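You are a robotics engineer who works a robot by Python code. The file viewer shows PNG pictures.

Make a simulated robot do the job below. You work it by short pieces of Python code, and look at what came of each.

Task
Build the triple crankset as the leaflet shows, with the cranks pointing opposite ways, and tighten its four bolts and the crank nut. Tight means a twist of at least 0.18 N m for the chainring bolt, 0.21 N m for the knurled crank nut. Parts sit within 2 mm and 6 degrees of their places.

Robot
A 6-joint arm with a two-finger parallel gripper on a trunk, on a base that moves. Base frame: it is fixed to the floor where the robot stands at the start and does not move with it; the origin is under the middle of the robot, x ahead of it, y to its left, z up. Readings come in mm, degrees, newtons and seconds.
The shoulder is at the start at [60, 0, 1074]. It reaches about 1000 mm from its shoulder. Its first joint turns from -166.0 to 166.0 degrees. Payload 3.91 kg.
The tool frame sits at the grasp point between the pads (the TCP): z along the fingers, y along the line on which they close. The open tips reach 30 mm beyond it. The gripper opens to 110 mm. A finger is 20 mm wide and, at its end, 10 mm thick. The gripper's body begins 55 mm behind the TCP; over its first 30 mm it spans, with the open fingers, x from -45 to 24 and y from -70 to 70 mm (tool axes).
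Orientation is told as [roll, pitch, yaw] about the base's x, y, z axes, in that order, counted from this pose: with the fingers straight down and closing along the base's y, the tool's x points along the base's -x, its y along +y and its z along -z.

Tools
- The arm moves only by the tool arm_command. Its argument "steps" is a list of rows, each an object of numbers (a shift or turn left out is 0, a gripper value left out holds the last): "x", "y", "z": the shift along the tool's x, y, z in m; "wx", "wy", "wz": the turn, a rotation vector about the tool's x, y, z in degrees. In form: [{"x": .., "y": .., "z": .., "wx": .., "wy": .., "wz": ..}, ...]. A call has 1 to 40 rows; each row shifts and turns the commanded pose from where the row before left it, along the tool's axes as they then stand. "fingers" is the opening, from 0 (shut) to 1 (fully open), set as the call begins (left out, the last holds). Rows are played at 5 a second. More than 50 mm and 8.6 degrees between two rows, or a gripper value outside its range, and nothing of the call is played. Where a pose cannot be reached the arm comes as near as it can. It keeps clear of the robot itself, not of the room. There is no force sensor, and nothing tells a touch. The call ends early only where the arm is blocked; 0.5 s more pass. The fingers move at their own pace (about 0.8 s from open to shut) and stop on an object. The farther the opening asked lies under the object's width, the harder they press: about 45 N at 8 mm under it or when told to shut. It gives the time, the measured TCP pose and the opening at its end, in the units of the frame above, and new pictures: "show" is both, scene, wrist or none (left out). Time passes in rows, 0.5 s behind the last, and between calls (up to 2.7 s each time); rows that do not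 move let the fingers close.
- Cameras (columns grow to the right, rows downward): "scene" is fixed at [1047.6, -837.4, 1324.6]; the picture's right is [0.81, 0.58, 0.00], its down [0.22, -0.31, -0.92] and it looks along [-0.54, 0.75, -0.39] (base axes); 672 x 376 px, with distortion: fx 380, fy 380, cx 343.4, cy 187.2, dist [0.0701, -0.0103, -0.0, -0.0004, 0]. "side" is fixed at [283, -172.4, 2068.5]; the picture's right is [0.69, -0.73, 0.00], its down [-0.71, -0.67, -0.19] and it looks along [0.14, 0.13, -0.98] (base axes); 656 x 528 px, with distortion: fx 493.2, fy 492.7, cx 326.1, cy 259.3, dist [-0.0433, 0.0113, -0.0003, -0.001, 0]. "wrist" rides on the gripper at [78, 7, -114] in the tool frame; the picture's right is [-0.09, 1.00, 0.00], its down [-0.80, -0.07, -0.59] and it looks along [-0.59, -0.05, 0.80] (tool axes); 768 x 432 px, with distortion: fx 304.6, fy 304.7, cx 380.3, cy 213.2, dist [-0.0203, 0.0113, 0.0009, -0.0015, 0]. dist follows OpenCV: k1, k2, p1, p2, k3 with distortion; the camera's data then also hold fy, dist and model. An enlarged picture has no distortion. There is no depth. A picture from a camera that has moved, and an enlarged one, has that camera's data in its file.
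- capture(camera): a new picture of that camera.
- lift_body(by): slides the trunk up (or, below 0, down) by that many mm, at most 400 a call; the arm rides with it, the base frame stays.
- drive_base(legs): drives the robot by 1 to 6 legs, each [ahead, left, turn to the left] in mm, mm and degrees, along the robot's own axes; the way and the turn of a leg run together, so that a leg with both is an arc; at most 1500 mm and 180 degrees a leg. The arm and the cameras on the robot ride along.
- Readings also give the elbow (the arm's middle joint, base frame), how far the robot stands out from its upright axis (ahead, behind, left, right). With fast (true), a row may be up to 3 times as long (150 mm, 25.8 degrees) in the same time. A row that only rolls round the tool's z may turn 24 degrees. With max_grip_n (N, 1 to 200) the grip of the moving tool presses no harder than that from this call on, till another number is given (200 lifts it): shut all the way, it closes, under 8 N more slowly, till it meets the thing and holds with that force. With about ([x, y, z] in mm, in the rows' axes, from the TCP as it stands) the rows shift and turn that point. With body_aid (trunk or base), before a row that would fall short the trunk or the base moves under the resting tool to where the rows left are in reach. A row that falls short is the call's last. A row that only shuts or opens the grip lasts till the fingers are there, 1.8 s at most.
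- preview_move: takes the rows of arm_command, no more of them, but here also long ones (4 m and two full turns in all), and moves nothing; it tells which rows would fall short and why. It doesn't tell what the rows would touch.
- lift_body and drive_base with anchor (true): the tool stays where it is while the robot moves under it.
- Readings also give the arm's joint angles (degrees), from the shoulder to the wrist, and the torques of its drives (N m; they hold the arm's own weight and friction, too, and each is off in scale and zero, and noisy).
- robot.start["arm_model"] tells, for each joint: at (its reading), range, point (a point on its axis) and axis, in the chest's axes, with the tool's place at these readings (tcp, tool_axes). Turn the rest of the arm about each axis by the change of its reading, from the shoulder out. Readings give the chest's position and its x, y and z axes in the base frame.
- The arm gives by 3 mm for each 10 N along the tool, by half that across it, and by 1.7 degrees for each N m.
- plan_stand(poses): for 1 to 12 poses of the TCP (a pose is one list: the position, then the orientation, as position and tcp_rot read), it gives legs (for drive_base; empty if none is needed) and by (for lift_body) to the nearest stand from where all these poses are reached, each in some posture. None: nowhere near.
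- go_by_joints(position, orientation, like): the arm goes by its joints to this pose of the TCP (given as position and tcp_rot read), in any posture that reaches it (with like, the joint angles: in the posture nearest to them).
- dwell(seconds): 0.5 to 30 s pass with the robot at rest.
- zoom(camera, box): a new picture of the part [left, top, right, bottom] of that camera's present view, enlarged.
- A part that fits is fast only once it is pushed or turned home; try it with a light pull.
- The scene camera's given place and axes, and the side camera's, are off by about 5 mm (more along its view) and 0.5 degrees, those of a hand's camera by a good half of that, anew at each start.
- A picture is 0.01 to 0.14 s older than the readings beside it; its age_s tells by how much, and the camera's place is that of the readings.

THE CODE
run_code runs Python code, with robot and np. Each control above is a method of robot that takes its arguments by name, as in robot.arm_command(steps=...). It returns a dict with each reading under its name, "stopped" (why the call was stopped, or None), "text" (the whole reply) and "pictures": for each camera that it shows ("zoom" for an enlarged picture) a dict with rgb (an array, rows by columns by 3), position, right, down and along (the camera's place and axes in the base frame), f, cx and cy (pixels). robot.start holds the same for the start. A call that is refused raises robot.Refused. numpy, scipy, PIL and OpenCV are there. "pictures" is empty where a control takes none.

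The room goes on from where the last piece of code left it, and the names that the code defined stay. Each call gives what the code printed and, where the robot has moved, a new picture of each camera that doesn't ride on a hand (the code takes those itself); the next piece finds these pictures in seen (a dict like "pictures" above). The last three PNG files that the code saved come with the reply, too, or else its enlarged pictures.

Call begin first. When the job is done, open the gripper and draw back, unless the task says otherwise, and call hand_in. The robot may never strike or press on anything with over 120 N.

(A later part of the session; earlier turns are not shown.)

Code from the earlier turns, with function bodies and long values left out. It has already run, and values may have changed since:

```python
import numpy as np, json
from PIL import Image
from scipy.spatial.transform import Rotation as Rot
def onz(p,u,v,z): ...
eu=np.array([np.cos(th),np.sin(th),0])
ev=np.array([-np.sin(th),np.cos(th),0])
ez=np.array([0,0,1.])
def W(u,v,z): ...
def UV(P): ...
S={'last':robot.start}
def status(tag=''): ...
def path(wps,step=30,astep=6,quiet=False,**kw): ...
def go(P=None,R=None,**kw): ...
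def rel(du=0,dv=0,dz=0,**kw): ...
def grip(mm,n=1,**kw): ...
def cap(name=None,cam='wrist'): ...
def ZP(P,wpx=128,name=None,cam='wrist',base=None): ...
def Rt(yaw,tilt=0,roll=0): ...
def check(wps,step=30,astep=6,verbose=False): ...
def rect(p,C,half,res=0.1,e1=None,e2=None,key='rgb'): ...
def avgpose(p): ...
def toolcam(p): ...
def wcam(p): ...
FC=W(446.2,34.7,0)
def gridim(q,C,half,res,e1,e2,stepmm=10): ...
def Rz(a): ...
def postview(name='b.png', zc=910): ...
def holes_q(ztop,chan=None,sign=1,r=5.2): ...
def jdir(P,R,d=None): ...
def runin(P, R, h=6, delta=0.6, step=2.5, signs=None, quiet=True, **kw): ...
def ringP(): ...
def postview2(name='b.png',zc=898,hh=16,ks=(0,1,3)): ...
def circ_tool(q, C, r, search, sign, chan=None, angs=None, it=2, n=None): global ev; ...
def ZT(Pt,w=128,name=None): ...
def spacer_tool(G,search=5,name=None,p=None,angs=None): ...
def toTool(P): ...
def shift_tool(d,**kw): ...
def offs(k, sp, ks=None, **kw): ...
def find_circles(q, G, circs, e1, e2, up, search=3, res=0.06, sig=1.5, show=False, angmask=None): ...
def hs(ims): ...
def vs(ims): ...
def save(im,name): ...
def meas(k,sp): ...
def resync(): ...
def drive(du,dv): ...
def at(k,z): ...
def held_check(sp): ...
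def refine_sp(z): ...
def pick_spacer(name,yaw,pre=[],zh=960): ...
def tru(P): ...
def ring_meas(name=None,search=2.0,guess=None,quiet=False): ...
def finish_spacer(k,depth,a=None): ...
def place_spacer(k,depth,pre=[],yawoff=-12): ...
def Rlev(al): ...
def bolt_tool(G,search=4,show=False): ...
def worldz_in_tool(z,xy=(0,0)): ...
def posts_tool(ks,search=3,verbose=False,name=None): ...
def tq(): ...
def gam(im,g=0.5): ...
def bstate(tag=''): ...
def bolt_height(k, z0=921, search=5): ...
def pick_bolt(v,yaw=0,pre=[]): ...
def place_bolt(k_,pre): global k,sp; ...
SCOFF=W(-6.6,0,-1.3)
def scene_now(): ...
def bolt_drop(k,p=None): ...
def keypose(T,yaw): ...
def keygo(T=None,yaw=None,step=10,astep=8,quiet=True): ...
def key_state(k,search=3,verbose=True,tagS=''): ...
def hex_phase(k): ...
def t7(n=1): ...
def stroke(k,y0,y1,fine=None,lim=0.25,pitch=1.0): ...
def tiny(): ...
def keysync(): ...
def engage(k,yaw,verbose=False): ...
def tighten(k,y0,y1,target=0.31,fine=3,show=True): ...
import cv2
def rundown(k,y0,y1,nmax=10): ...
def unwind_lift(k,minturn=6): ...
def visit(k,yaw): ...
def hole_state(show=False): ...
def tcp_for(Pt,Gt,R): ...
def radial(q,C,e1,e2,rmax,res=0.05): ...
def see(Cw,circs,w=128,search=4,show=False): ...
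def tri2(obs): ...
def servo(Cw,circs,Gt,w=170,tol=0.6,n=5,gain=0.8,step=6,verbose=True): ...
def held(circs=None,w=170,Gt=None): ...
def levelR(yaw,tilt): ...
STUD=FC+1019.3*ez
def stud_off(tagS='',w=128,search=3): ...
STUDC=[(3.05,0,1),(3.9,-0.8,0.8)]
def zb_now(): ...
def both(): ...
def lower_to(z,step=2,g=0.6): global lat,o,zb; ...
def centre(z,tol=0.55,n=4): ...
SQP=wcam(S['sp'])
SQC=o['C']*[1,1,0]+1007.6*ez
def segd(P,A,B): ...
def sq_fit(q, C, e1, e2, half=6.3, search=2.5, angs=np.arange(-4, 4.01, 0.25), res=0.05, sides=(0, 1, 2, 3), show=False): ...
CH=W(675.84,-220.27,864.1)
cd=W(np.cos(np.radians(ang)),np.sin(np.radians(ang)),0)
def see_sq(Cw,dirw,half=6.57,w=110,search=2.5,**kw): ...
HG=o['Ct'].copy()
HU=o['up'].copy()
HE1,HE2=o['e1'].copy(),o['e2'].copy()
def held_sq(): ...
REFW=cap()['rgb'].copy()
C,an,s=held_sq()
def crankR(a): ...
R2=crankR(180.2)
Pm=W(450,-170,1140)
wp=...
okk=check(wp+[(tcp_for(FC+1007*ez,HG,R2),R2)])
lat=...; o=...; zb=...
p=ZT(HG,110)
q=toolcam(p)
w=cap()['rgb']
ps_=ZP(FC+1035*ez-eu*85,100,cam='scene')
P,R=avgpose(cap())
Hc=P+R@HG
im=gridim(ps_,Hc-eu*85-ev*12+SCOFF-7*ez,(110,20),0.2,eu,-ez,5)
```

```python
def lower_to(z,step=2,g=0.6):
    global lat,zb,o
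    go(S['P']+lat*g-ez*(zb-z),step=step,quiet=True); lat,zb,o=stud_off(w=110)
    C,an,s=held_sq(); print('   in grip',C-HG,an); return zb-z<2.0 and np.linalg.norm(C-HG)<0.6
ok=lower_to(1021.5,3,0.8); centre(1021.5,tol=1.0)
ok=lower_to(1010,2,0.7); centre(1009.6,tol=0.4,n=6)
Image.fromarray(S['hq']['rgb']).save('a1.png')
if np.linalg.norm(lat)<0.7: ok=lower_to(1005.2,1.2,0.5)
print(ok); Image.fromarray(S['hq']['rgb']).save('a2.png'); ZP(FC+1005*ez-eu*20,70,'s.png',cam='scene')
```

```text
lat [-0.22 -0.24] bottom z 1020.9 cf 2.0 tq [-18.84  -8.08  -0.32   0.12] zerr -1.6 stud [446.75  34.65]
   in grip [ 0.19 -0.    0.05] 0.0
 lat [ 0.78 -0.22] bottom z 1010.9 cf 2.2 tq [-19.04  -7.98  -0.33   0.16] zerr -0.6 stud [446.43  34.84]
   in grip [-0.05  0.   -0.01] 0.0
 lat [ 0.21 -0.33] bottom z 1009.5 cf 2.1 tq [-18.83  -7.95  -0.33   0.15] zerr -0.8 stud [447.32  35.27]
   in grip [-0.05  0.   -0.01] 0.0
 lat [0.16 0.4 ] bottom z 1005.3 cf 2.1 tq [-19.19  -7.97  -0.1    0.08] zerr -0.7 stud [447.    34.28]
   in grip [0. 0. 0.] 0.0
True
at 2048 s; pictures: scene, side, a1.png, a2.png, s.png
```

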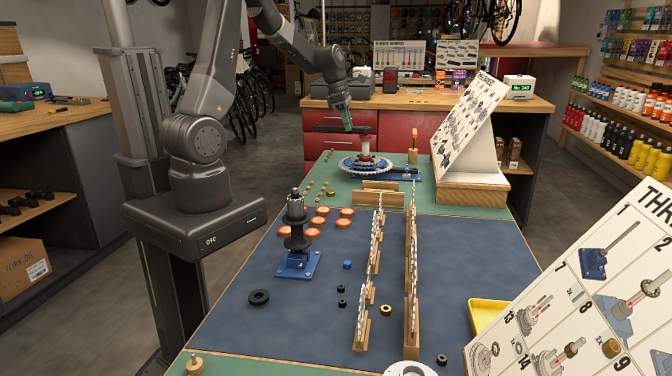

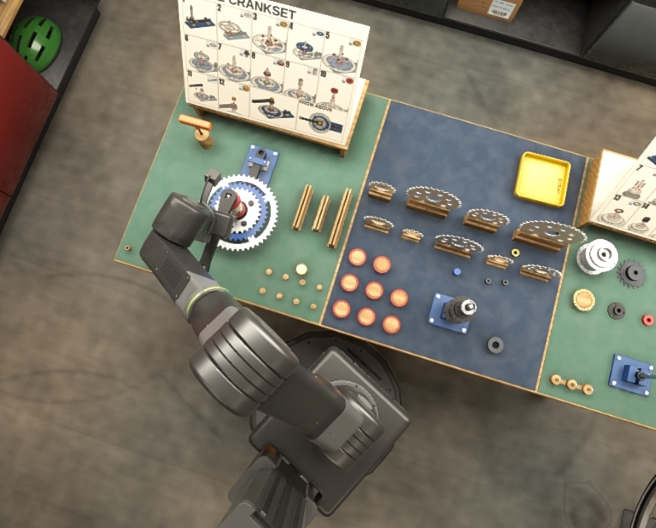

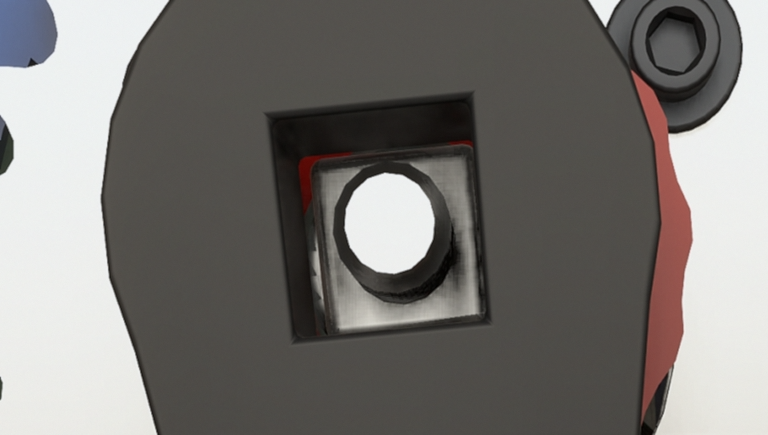

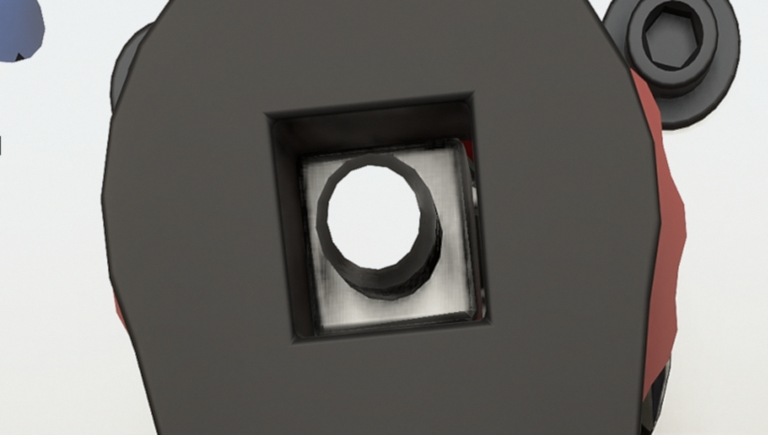

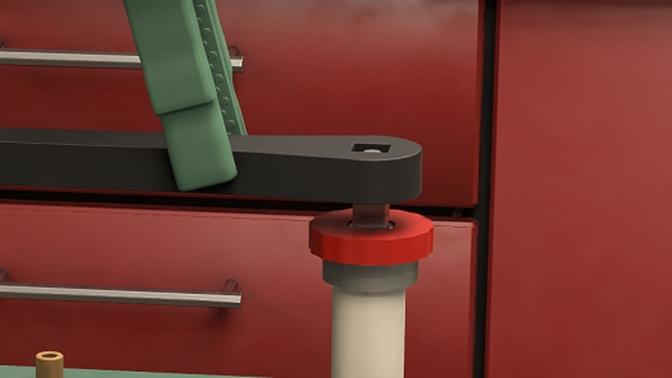

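```python
for z in (1002.8,1000.3,997.8,995.3):
    ok=lower_to(z,1.3,0.4)
    if not ok or abs(tq()[2]+0.25)>0.8: break
print(ok); Image.fromarray(S['hq']['rgb']).save('a2.png'); ZP(FC+1005*ez-eu*20,70,'s.png',cam='scene')
```

```text
lat [-0.07 -0.35] bottom z 1002.2 cf 1.8 tq [-18.72  -8.3   -0.27   0.12] zerr -1.2 stud [446.64  33.7 ]
   in grip [0. 0. 0.] 0.0
 lat [-0.01 -0.31] bottom z 1000.2 cf 1.9 tq [-19.3   -8.35  -0.17   0.06] zerr -1.4 stud [445.87  34.35]
   in grip [0. 0. 0.] 0.0
 lat [ 0.09 -0.16] bottom z 998.2 cf 1.9 tq [-19.1   -8.23  -0.16   0.08] zerr -0.9 stud [446.96  34.41]
   in grip [-0.05  0.   -0.01] 0.0
 lat [-0.22  0.24] bottom z 996.2 cf 2.0 tq [-19.    -8.39  -0.2    0.17] zerr 0.0 stud [446.92  34.83]
   in grip [0. 0. 0.] 0.0
True
at 2051 s; pictures: scene, side, a2.png, s.png
```

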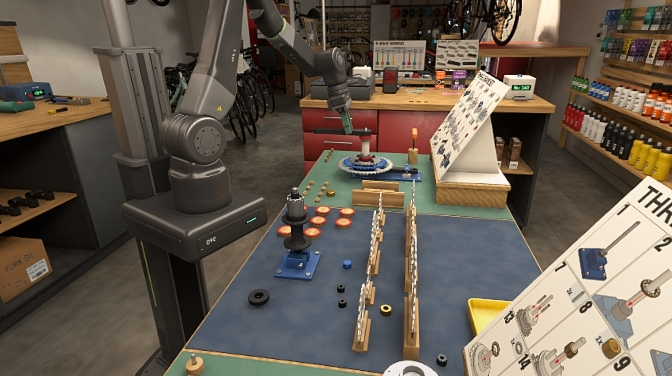

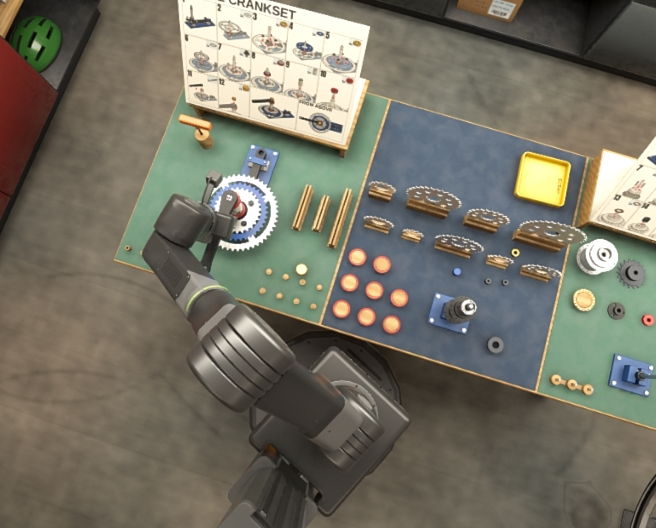

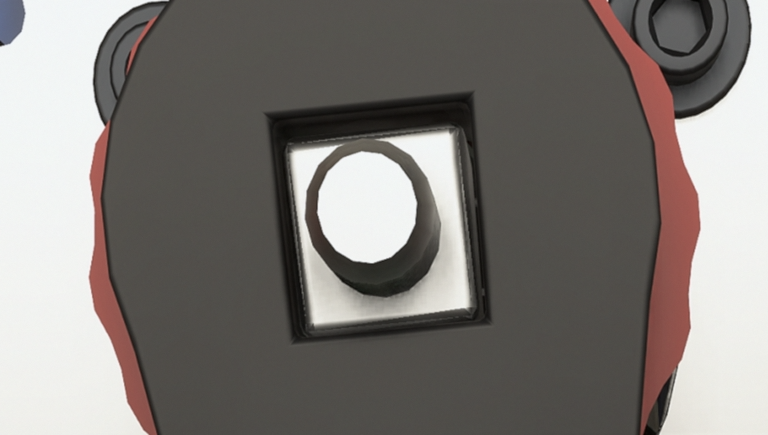

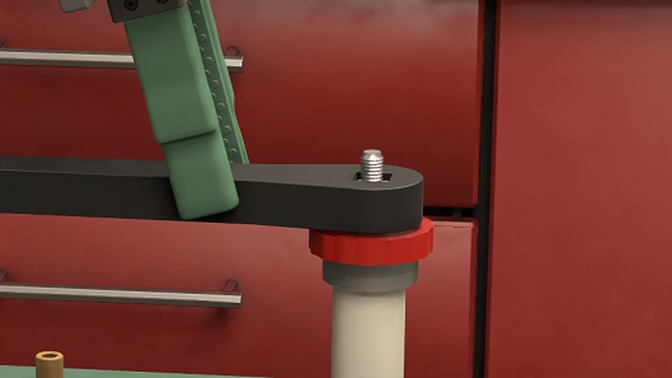

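```python
z,e0=zb_now()
for i in range(7):
    rel(0,0,-1.2,quiet=True); S['last']=robot.dwell(seconds=0.5); z,e=zb_now(); print(round(z,1),round(e-e0,1),tq())
    if e-e0>1.9: break
print(held_sq()[0]-HG); Image.fromarray(S['hq']['rgb']).save('a2.png'); ZP(FC+1005*ez-eu*20,70,'s.png',cam='scene')
```

```text
996.2 1.3 [-19.37  -8.36  -0.33   0.1 ]
994.3 0.5 [-19.24  -8.06  -0.3    0.11]
995.0 2.0 [-17.33  -6.37  -0.17   0.14]
[0. 0. 0.]
at 2053 s; pictures: scene, side, a2.png, s.png
```

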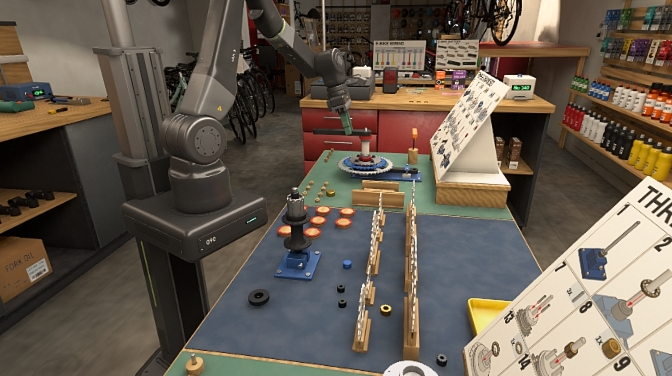

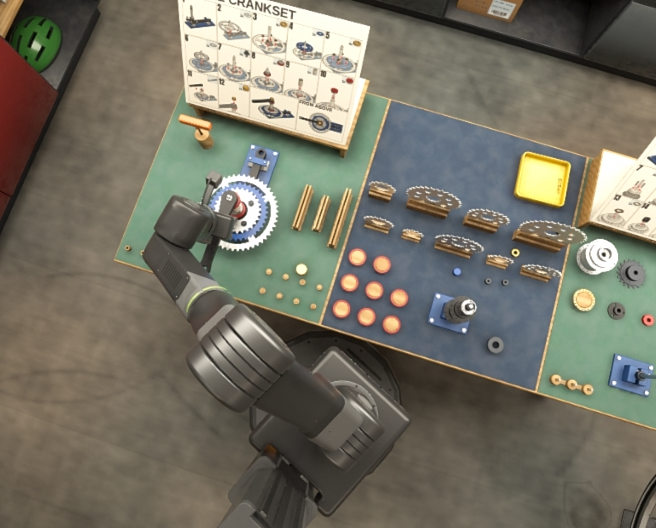

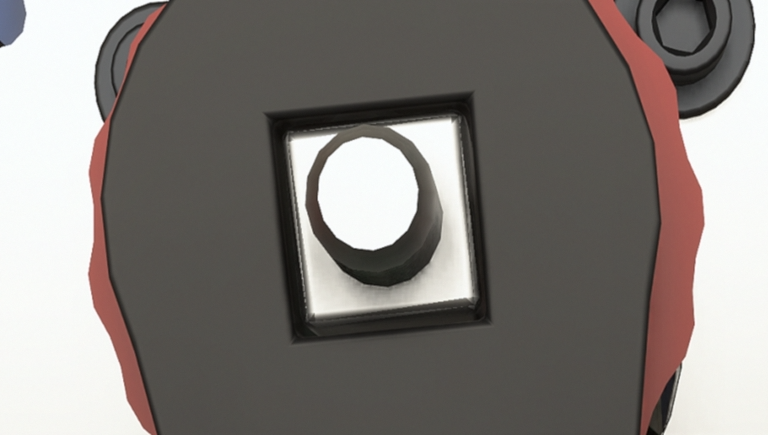

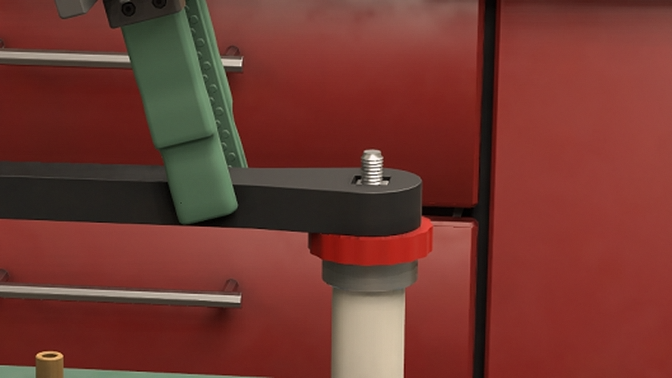

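```python
rel(0,0,-1.0,quiet=True); S['last']=robot.dwell(seconds=0.5); print(zb_now(),tq()); a=ZP(FC+1005*ez,56,cam='scene')['rgb']
rel(0,0,2.2,quiet=True); print(zb_now(),tq())
grip(28); grip(50); b=ZP(FC+1005*ez,56,cam='scene')['rgb']; shift_tool([0,0,-40]); rel(0,0,70); 
Image.fromarray(np.vstack([a,b])).save('s0.png'); ZP(FC+980*ez-eu*50,150,'s.png',cam='scene'); cap('w.png')
```

```text
(np.float64(994.1469523211797), np.float64(1.8726048723594886)) [-15.18  -5.98  -0.23   0.1 ]
(np.float64(994.1642589699053), np.float64(-0.195245545548687)) [-17.64  -6.34  -0.09   0.07]
gap 28.2
gap 50.0
 uvz [ 373.81   32.39 1065.  ] err [ 1.   -1.65 -0.66] rerr [-0.15 -0.21  0.02] gap 50.0 q [ -88.9   29.7   90.7  -17.1   53.8 -107.1] t 2057.7
 uvz [ 371.16   33.36 1135.3 ] err [-1.65 -0.68 -0.36] rerr [-0.06 -0.21  0.05] gap 50.0 q [ -89.    25.    84.5  -15.3   64.3 -110.5] t 2058.8
at 2059 s; pictures: scene, side, s0.png, s.png, w.png
```

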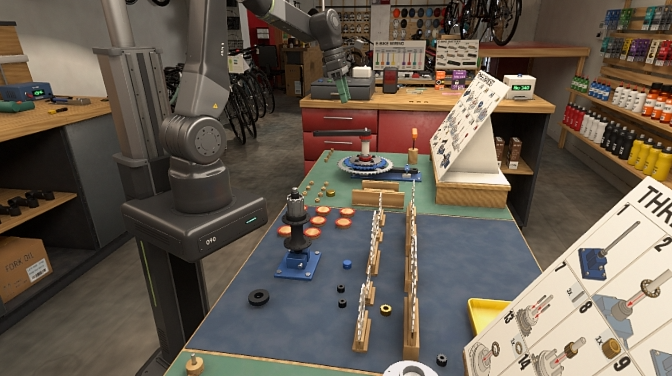

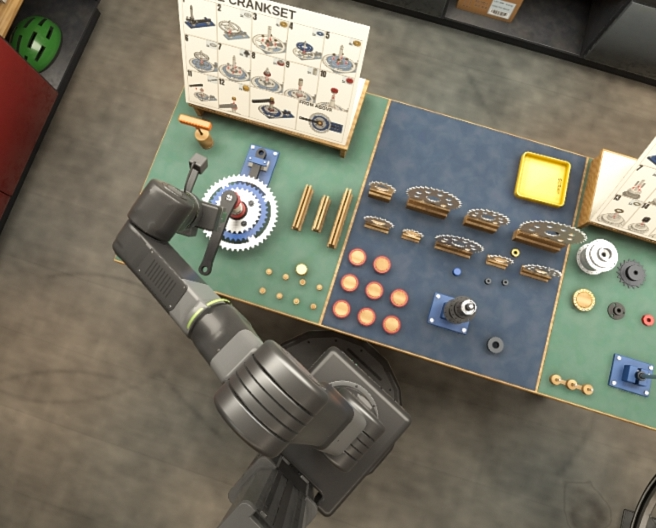

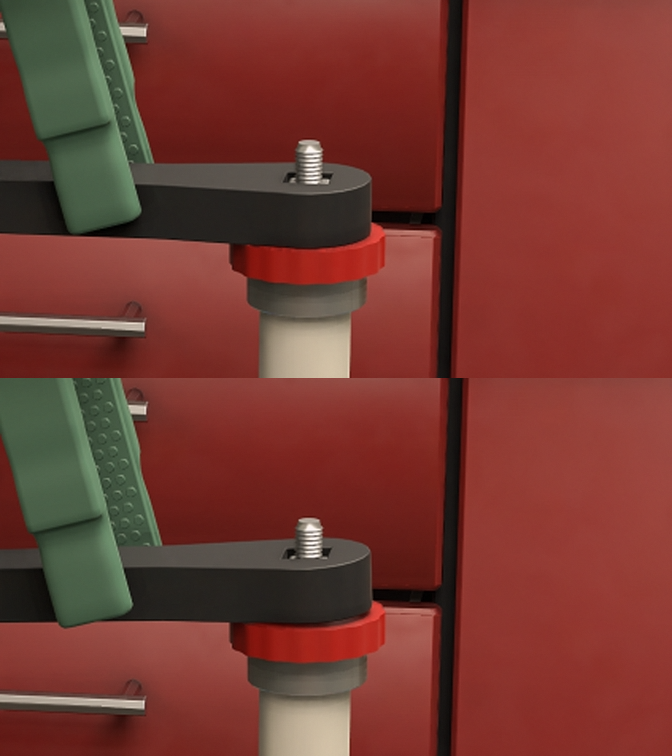

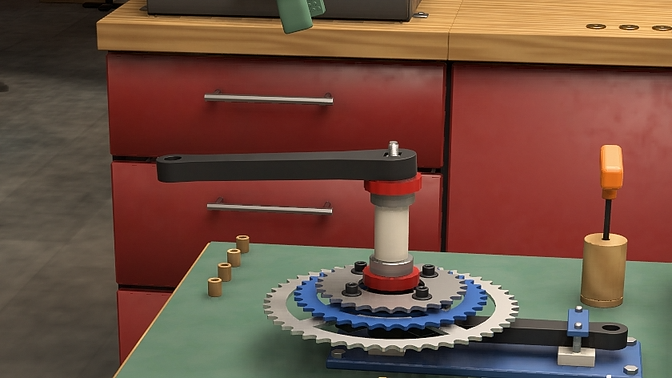

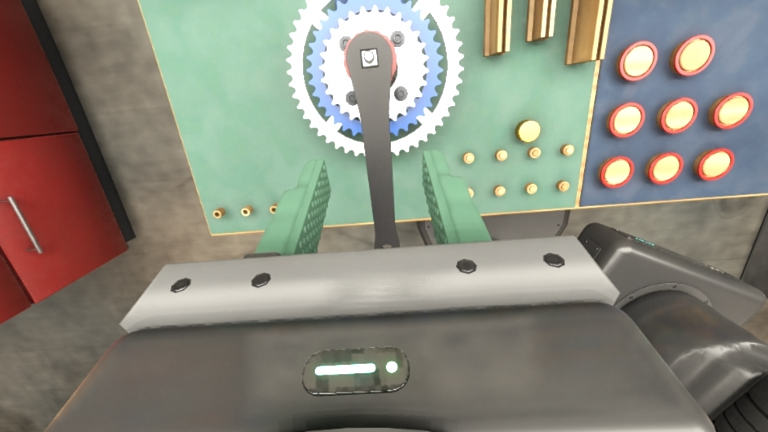

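```python
resync(); NUT=W(358,-160,863); R1=Rt(0)
wp=[(W(400,-120,1140),Rt(90)),(W(380,-160,1120),R1),(NUT+110*ez+eu*20,R1)]
if check(wp+[(NUT+20*ez,R1)]):
    path(wp); resync(); cap('w.png'); pn1=wcam(ZP(NUT,110,'z.png')); ZP(NUT-6*ez,56,'s.png',cam='scene')
```

```text
ok  [ 400. -120. 1140.] q [-69.  18.  89.   0.  73. -47.] maxstep 7 wrist [ 400. -120. 1345.] elb [ 115. -298. 1498.]
ok  [ 380. -160. 1120.] q [-66.  14.  97.   0.  69.  41.] maxstep 10 wrist [ 380. -160. 1325.] elb [  97. -318. 1503.]
ok  [ 378. -160.  973.] q [-66.  29. 108.   0.  43.  41.] maxstep 9 wrist [ 378. -160. 1178.] elb [ 177. -249. 1474.]
ok  [ 358. -160.  883.] q [-69.  41. 113.   0.  26.  43.] maxstep 8 wrist [ 358. -160. 1088.] elb [ 230. -191. 1433.]
 uvz [ 379.55 -160.01  975.  ] err [ 1.55 -0.01  2.  ] rerr [ 0.2  0.4 -0. ] gap 50.0 q [-66.3  28.6 107.6   0.5  43.9  40.5] t 2067.2
at 2067 s; pictures: scene, side, w.png, z.png, s.png
```

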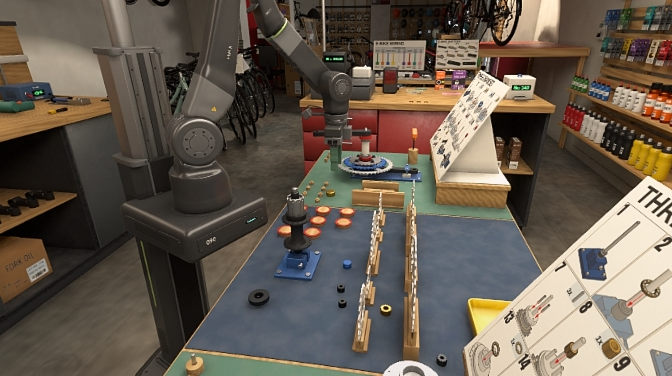

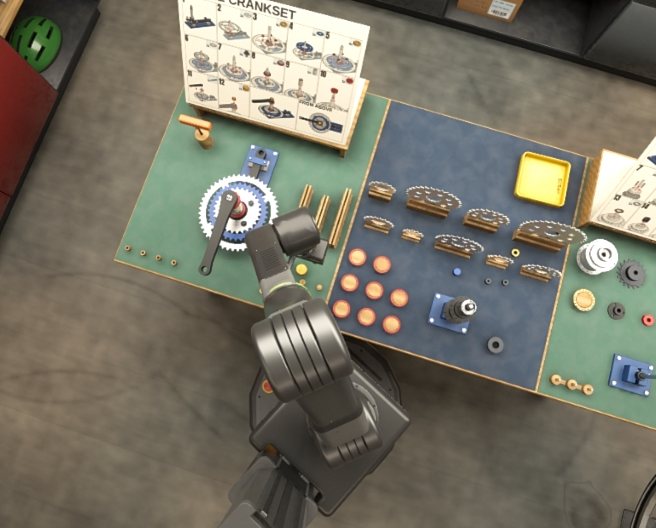

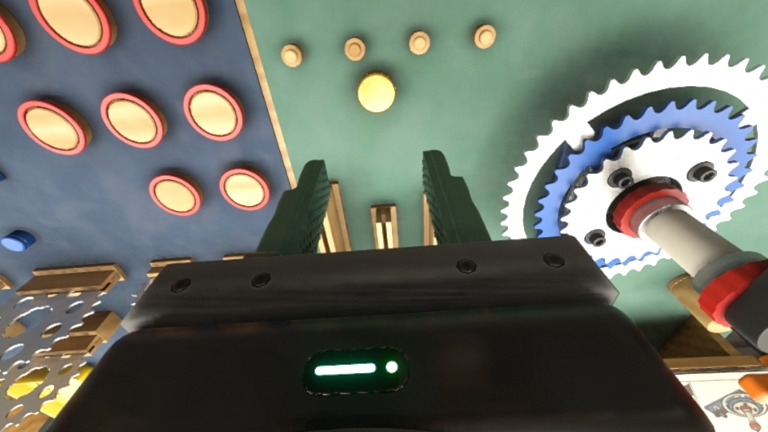

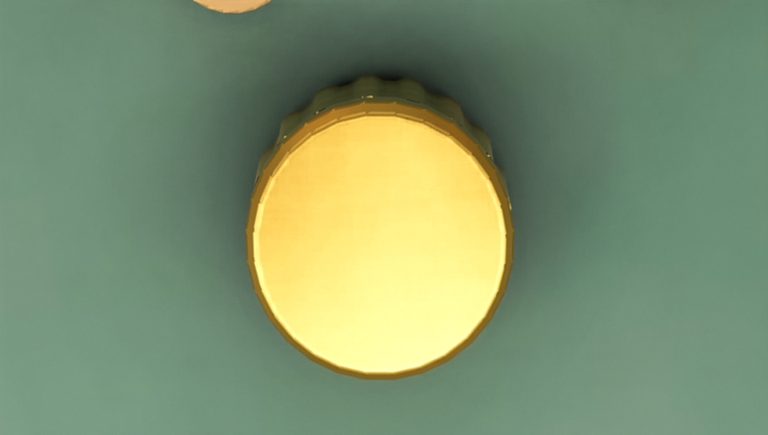

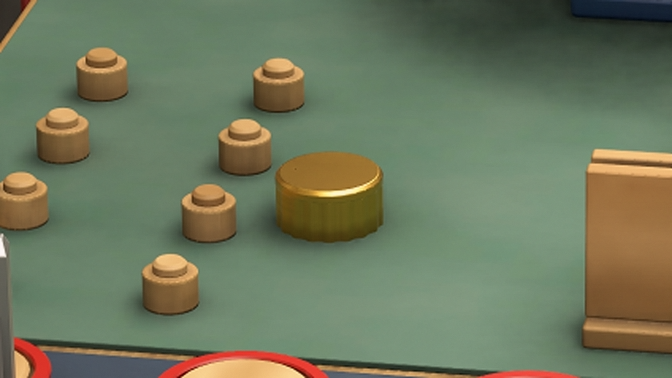

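```python
C=onz(pn1,381,243,863.5); print(UV(C),radial(pn1,C,eu,ev,16)); NUT=C.copy()
NC=[(12.0,0,1),(13.0,-1.0,1)]
obs=[see(NUT,NC,w=110)]; a=S['sim'].copy()
for off,dz in ((W(-25,40,0),70),(W(-25,-40,0),70),(W(0,0,0),45)):
    go(NUT+off+dz*ez,R1,quiet=True); S['last']=robot.dwell(seconds=0.5); obs.append(see(NUT,NC,w=128))
for o in obs: print(UV(o['C']),round(o['cf'],1),UV(o['o']))
Pc,res=tri2(obs); print(UV(Pc),res); print(radial(o['q'],o['Ct'],o['e1'],o['e2'],16))
Image.fromarray(np.hstack([a,S['sim']])).save('n.png')
```

```text
[ 359.62 -156.85  863.5 ] [(np.float64(12.25), 0.29), (np.float64(12.65), 0.36), (np.float64(13.3), 0.62), (np.float64(13.9), 0.38)]
[ 360.24 -157.1   863.5 ] 1.2 [ 300.99 -151.1  1089.9 ]
[ 359.28 -155.24  863.5 ] 1.2 [ 254.11 -108.07 1048.01]
[ 359.97 -156.19  863.5 ] 1.2 [ 253.96 -186.51 1047.27]
[ 359.53 -156.29  863.5 ] 1.5 [ 279.82 -147.08 1022.35]
[ 360.83 -156.33  861.25] [0.83, 0.53, 0.6, 0.18]
[(np.float64(12.1), 0.38), (np.float64(12.75), 0.36), (np.float64(13.4), 0.47), (np.float64(14.1), 0.08), (np.float64(14.4), 0.09), (np.float64(14.8), 0.13), (np.float64(15.45), 0.06), (np.float64(15.65), 0.08)]
Traceback (most recent call last):
  File "code175", line 8, in <module>
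    Image.fromarray(np.hstack([a,S['sim']])).save('n.png')
                    ~~~~~~~~~^^^^^^^^^^^^^^
ValueError: all the input array dimensions except for the concatenation axis must match exactly, but along dimension 0, the array at index 0 has size 527 and the array at index 1 has size 535
at 2072 s; pictures: scene, side, 4307_zoom.png, 4311_zoom.png, 4315_zoom.png
```

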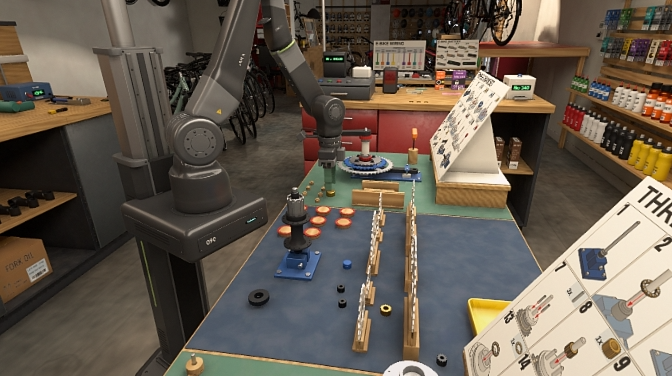

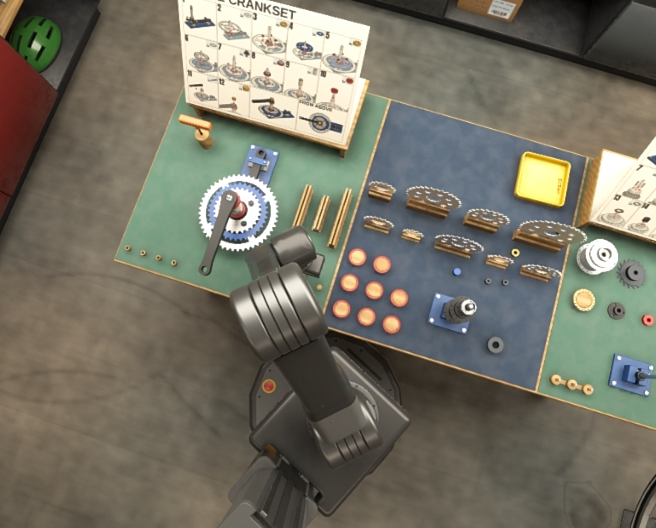

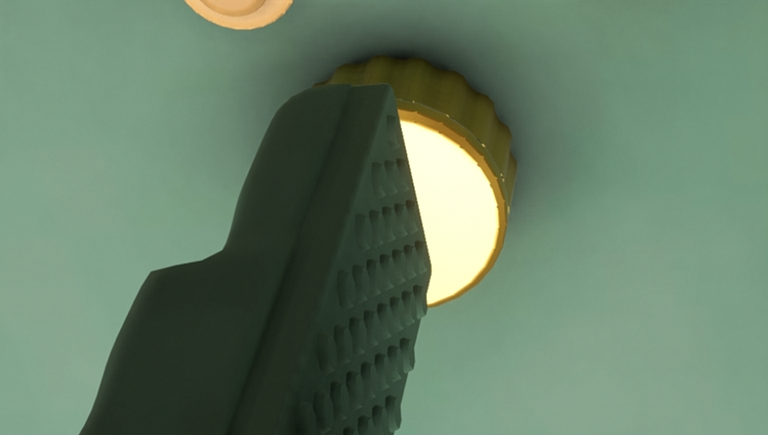

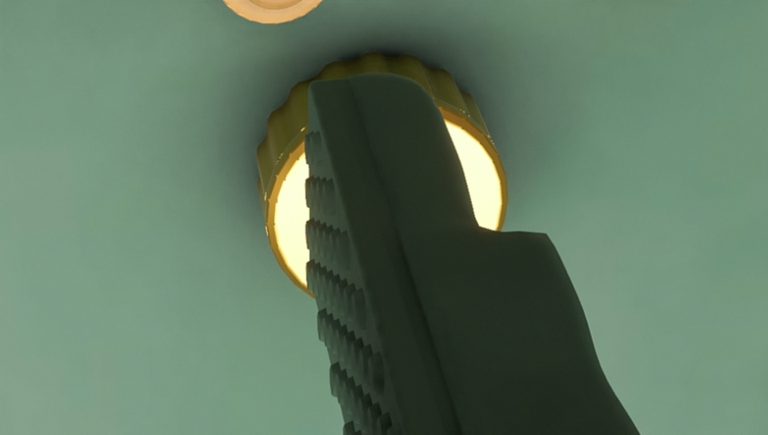

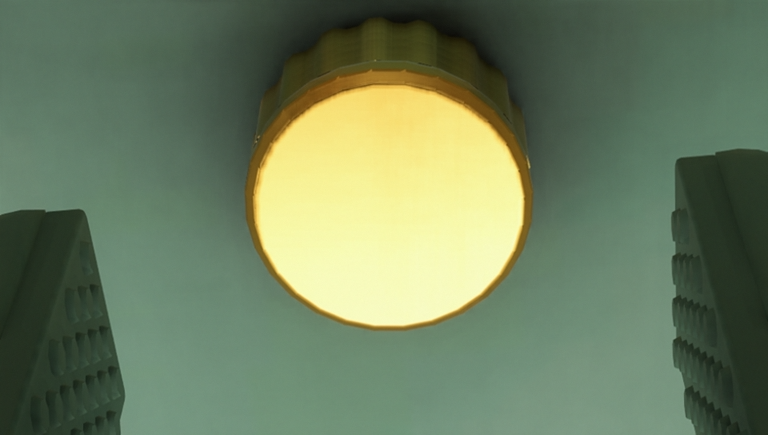

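```python
def face_fit(q,C,e1,e2):
    im=rect(q,C,16,0.05,e1,e2); m=(im[...,0]>235).astype(np.uint8); m=cv2.morphologyEx(m,cv2.MORPH_OPEN,np.ones((9,9)))
    cs=max(cv2.findContours(m,cv2.RETR_EXTERNAL,cv2.CHAIN_APPROX_NONE)[0],key=len)[:,0].astype(float); xy=(cs-320)*0.05
    A_=np.c_[2*xy,np.ones(len(xy))]; s=np.linalg.lstsq(A_,(xy**2).sum(1),rcond=None)[0]; r=np.sqrt(s[2]+s[0]**2+s[1]**2)
    return C+s[0]*e1+s[1]*e2,r,np.std(np.hypot(*(xy-s[:2]).T))
pn2=wcam(S['sp'])
for z in (862,863,864):
    for pp in (pn1,pn2):
        c_,r_,sd_=face_fit(pp,W(359.6,-156.5,z),eu,ev); print(z,UV(c_),round(r_,2),round(sd_,2))
ims=[gridim(pn2,W(359.6,-156.5,z),18,0.06,eu,-ev,2) for z in (850.3,863)]
Image.fromarray(np.hstack(ims)).save('n.png')
```

```text
862 [ 360.55 -157.12  862.  ] 12.88 0.11
862 [ 359.59 -156.31  862.  ] 12.77 0.1
863 [ 360.29 -157.09  863.  ] 12.82 0.11
863 [ 359.09 -156.25  863.  ] 12.69 0.1
864 [ 360.03 -157.06  864.  ] 12.77 0.11
864 [ 358.59 -156.2   864.  ] 12.61 0.1
at 2072 s; pictures: n.png
```

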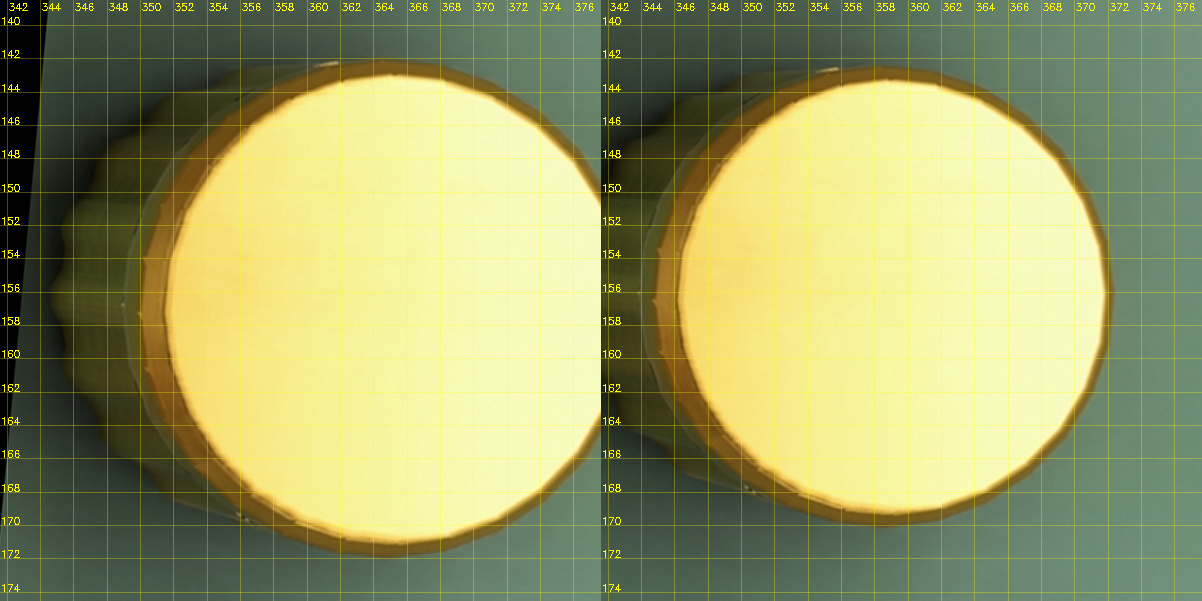

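```python
NUT=W(359.0,-156.25,863.3); NC=[(12.7,0,1),(13.8,-1.0,1)]; GN=np.array([0.,0,20.])
grip(42); o=servo(NUT,NC,GN,tol=0.5,w=128,n=7)
grip(0,2,max_grip_n=200); status(); o=see(NUT,NC,w=128); print(o['Ct'],UV(o['C']),tq(),face_fit(o['q'],o['Ct'],o['e1'],o['e2'])); Image.fromarray(S['sp']['rgb']).save('z.png'); ZP(NUT,56,'s.png',cam='scene')
```

```text
gap 41.7
off [ -0.58   0.18 -24.5 ] cf 1.7 tq [-15.9   -3.84  -0.15   0.13]
off [ 0.41 -0.05 -1.69] cf 1.8 tq [-16.97  -3.01  -0.06   0.07]
off [-0.55  0.55  0.21] cf 2.0 tq [-16.55  -3.24  -0.19   0.13]
off [ 0.13 -0.05  0.41] cf 2.0 tq [-16.35  -2.88  -0.21   0.15]
gap 26.7
 uvz [ 358.96 -157.01  884.  ] err [ 0.   -0.73 -0.04] rerr [-0.2 -0.2 -0.1] gap 26.7 q [-69.   40.5 113.   -0.4  26.4  43.9] t 2075.8
[ 0.53  0.14 19.61] [ 358.56 -155.98  863.3 ] [-16.02  -2.79  -0.2    0.17] (array([-2.77,  0.32, 19.62]), np.float64(10.168981908167586), np.float64(1.9145260954362544))
at 2076 s; pictures: scene, side, z.png, s.png
```

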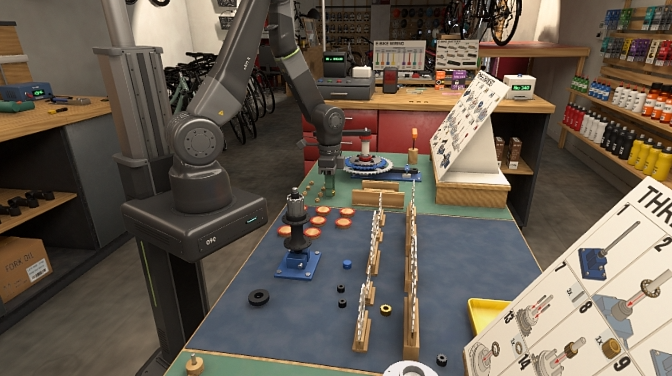

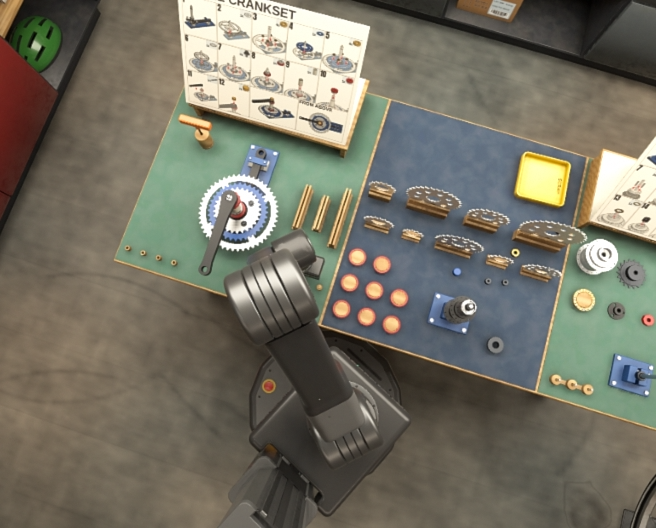

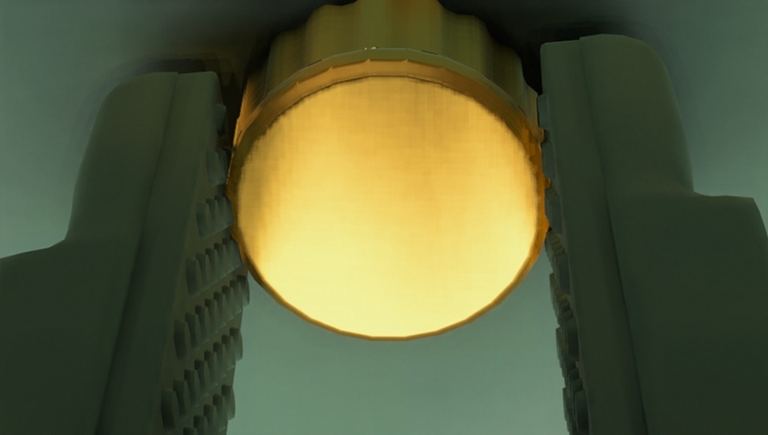

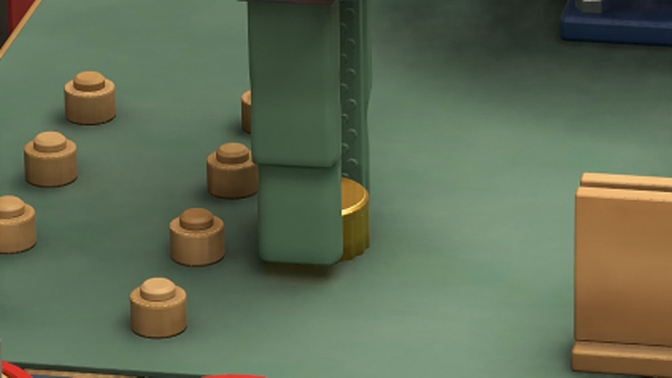

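```python
HG=o['Ct'].copy(); HU=o['up'].copy(); HE1,HE2=o['e1'].copy(),o['e2'].copy(); HH=13.0; HC_=NC
rel(0,0,25,step=6); print(held(NC,128)[0]-HG); rel(0,0,205,step=25); resync()
def nutR(yaw): 
    R=Rt(yaw); return Rot.from_rotvec(np.cross(R@HU,ez)).as_matrix()@R
Y0=185.7; R2=nutR(Y0); Pm=W(400,-120,1115)
wp=[(Pm,nutR(60)),(Pm,nutR(120)),(Pm,R2),(tcp_for(FC+1090*ez,HG,R2),R2)]
if check(wp+[(tcp_for(FC+1022*ez,HG,R2),R2)]+[(None,nutR(y)) for y in (100,10,-60,-115)]):
    path(wp); resync(); go(tcp_for(FC+1075*ez,HG,R2),R2,step=10); S['last']=robot.dwell(seconds=0.5)
    print(held(NC,128)[0]-HG); lat,zb,o=stud_off(w=128); Image.fromarray(S['sp']['rgb']).save('z.png'); Image.fromarray(S['sim']).save('a0.png'); ZP(FC+1035*ez,70,'s.png',cam='scene')
```

```text
uvz [ 358.73 -156.57  908.7 ] err [-0.23 -0.29 -0.34] rerr [-0.3 -0.3 -0.1] gap 26.7 q [-69.2  36.5 112.8  -0.5  30.5  44.2] t 2077.1
[ 0.03  0.   -0.  ]
 uvz [ 359.21 -155.13 1114.3 ] err [0.26 1.15 0.26] rerr [-0.3 -0.2 -0.1] gap 26.7 q [-69.2  12.6 100.1  -0.3  67.2  43.8] t 2079.4
ok  [ 400. -120. 1115.] q [-69.  19.  92.  -0.  69. -16.] maxstep 9 wrist [ 399. -120. 1320.] elb [ 124. -291. 1497.]
ok  [ 400. -120. 1115.] q [-69.  19.  92.   0.  69. -77.] maxstep 10 wrist [ 400. -121. 1320.] elb [ 124. -291. 1497.]
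ok  [ 400. -120. 1115.] q [ -69.   19.   92.    0.   69. -142.] maxstep 9 wrist [ 401. -120. 1320.] elb [ 125. -291. 1497.]
ok  [ 445.74   34.74 1109.61] q [ -77.   36.   68.    0.   76. -134.] maxstep 9 wrist [ 447.   34. 1315.] elb [ 187. -190. 1452.]
ok  [ 445.74   34.74 1041.61] q [ -77.   40.   73.    0.   67. -134.] maxstep 5 wrist [ 447.   34. 1247.] elb [ 203. -169. 1436.]
ok  [ 445.74   34.74 1041.61] q [-77.  40.  73.   0.  66. -48.] maxstep 10 wrist [ 445.   34. 1247.] elb [ 202. -170. 1436.]
ok  [ 445.74   34.74 1041.61] q [-77.  40.  73.  -0.  66.  42.] maxstep 10 wrist [ 445.   35. 1247.] elb [ 202. -169. 1436.]
ok  [ 445.74   34.74 1041.61] q [-77.  40.  73.  -0.  67. 112.] maxstep 10 wrist [ 446.   36. 1247.] elb [ 203. -168. 1435.]
ok  [ 445.74   34.74 1041.61] q [-77.  40.  73.   0.  67. 167.] maxstep 9 wrist [ 447.   35. 1247.] elb [ 203. -169. 1435.]
 uvz [ 447.1    33.22 1112.8 ] err [ 1.36 -1.52  3.19] rerr [ 0.42  0.24 -0.1 ] gap 26.7 q [ -76.7   35.5   68.2    0.7   76.2 -134.5] t 2087.5
 uvz [ 444.58   35.57 1094.4 ] err [-1.16  0.83 -0.21] rerr [-0.03 -0.3  -0.1 ] gap 26.7 q [ -77.2   36.6   69.6    0.    73.6 -133.8] t 2088.2
[-0.01 -0.04  0.  ]
 lat [ 0.12 -1.56] bottom z 1061.4 cf 1.6 tq [-20.98  -9.08  -0.11   0.12] zerr -0.6 stud [446.6   33.89]
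at 2089 s; pictures: scene, side, z.png, a0.png, s.png
```

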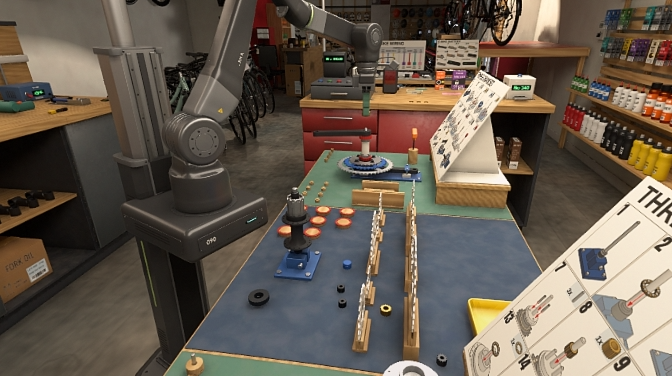

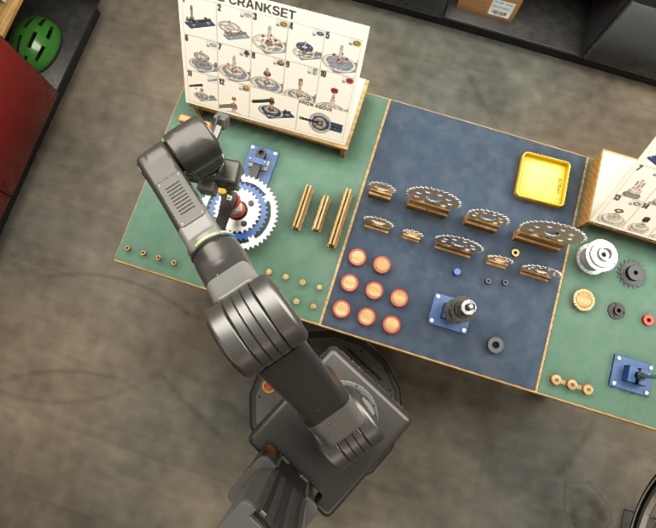

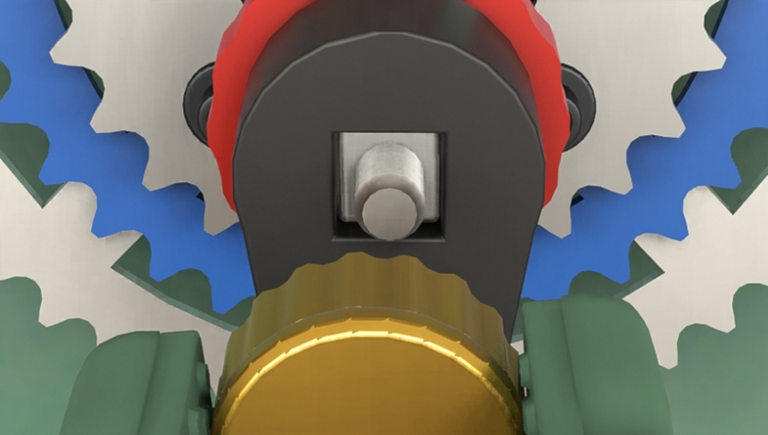

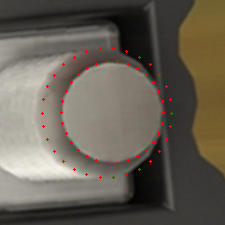

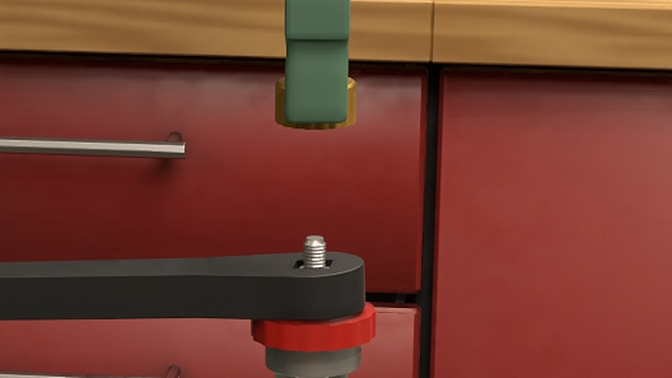

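```python
HUBZ=1010.5
def hub_meas(search=3):
    b=cap(); P,R=avgpose(b); up=R.T@ez; G=R.T@(FC+HUBZ*ez-P); p=ZT(G+R.T@(eu*8),170); q=toolcam(p); S['sp']=p
    e1=R.T@eu; e2=R.T@ev
    Ct,sc,cf,im=find_circles(q,G,[(17.4,0,1)],e1,e2,up,search=search,show=True,angmask=lambda x,y:(x>6.5)*1.0); S['sim']=im
    return Ct,cf,P,R,up
Ct,cf,P,R,up=hub_meas(); o=see(STUD,STUDC,w=128); HOFF=R@(o['Ct']-Ct); print(UV(HOFF),cf); hub_meas(); Image.fromarray(S['sim']).save('a0.png')
def nut_off(tagS=''):
    Ct,cf,P,R,up=hub_meas(); St=Ct+R.T@HOFF; B=HG-HU*HH; d=St-B; h=-d@up; lat=R@(d+h*up); zb=(P+R@B)[2]
    print(tagS,'lat',UV(lat)[:2],'bottom z',round(zb,1),'cf',round(cf,1),'tq',tq(),'zerr',round(P[2]-S['P'][2],1),'stud',UV(P+R@St)[:2]); return lat,zb
def lower_to(z,step=2,g=0.6):
    global lat,zb
    go(S['P']+lat*g-ez*(zb-z),step=step,quiet=True); lat,zb=nut_off(); return zb-z<2.0
lat,zb=nut_off(); lower_to(1040,6,0.9); lower_to(1023,5,0.8); Image.fromarray(S['sim']).save('a1.png'); ZP(FC+1020*ez,56,'s.png',cam='scene')
```

```text
[ 0.27 -0.28  8.8 ] 1.6828489303588867
 lat [ 0.12 -1.58] bottom z 1061.4 cf 1.7 tq [-20.98  -9.08  -0.11   0.12] zerr -0.6 stud [446.6   33.88]
 lat [ 0.62 -0.04] bottom z 1039.5 cf 1.6 tq [-21.61  -8.54  -0.22   0.13] zerr -1.1 stud [445.2   34.28]
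 lat [0.72 0.22] bottom z 1021.9 cf 1.6 tq [-20.89  -8.77  -0.23   0.06] zerr -2.2 stud [446.49  34.44]
at 2091 s; pictures: scene, side, a0.png, a1.png, s.png
```

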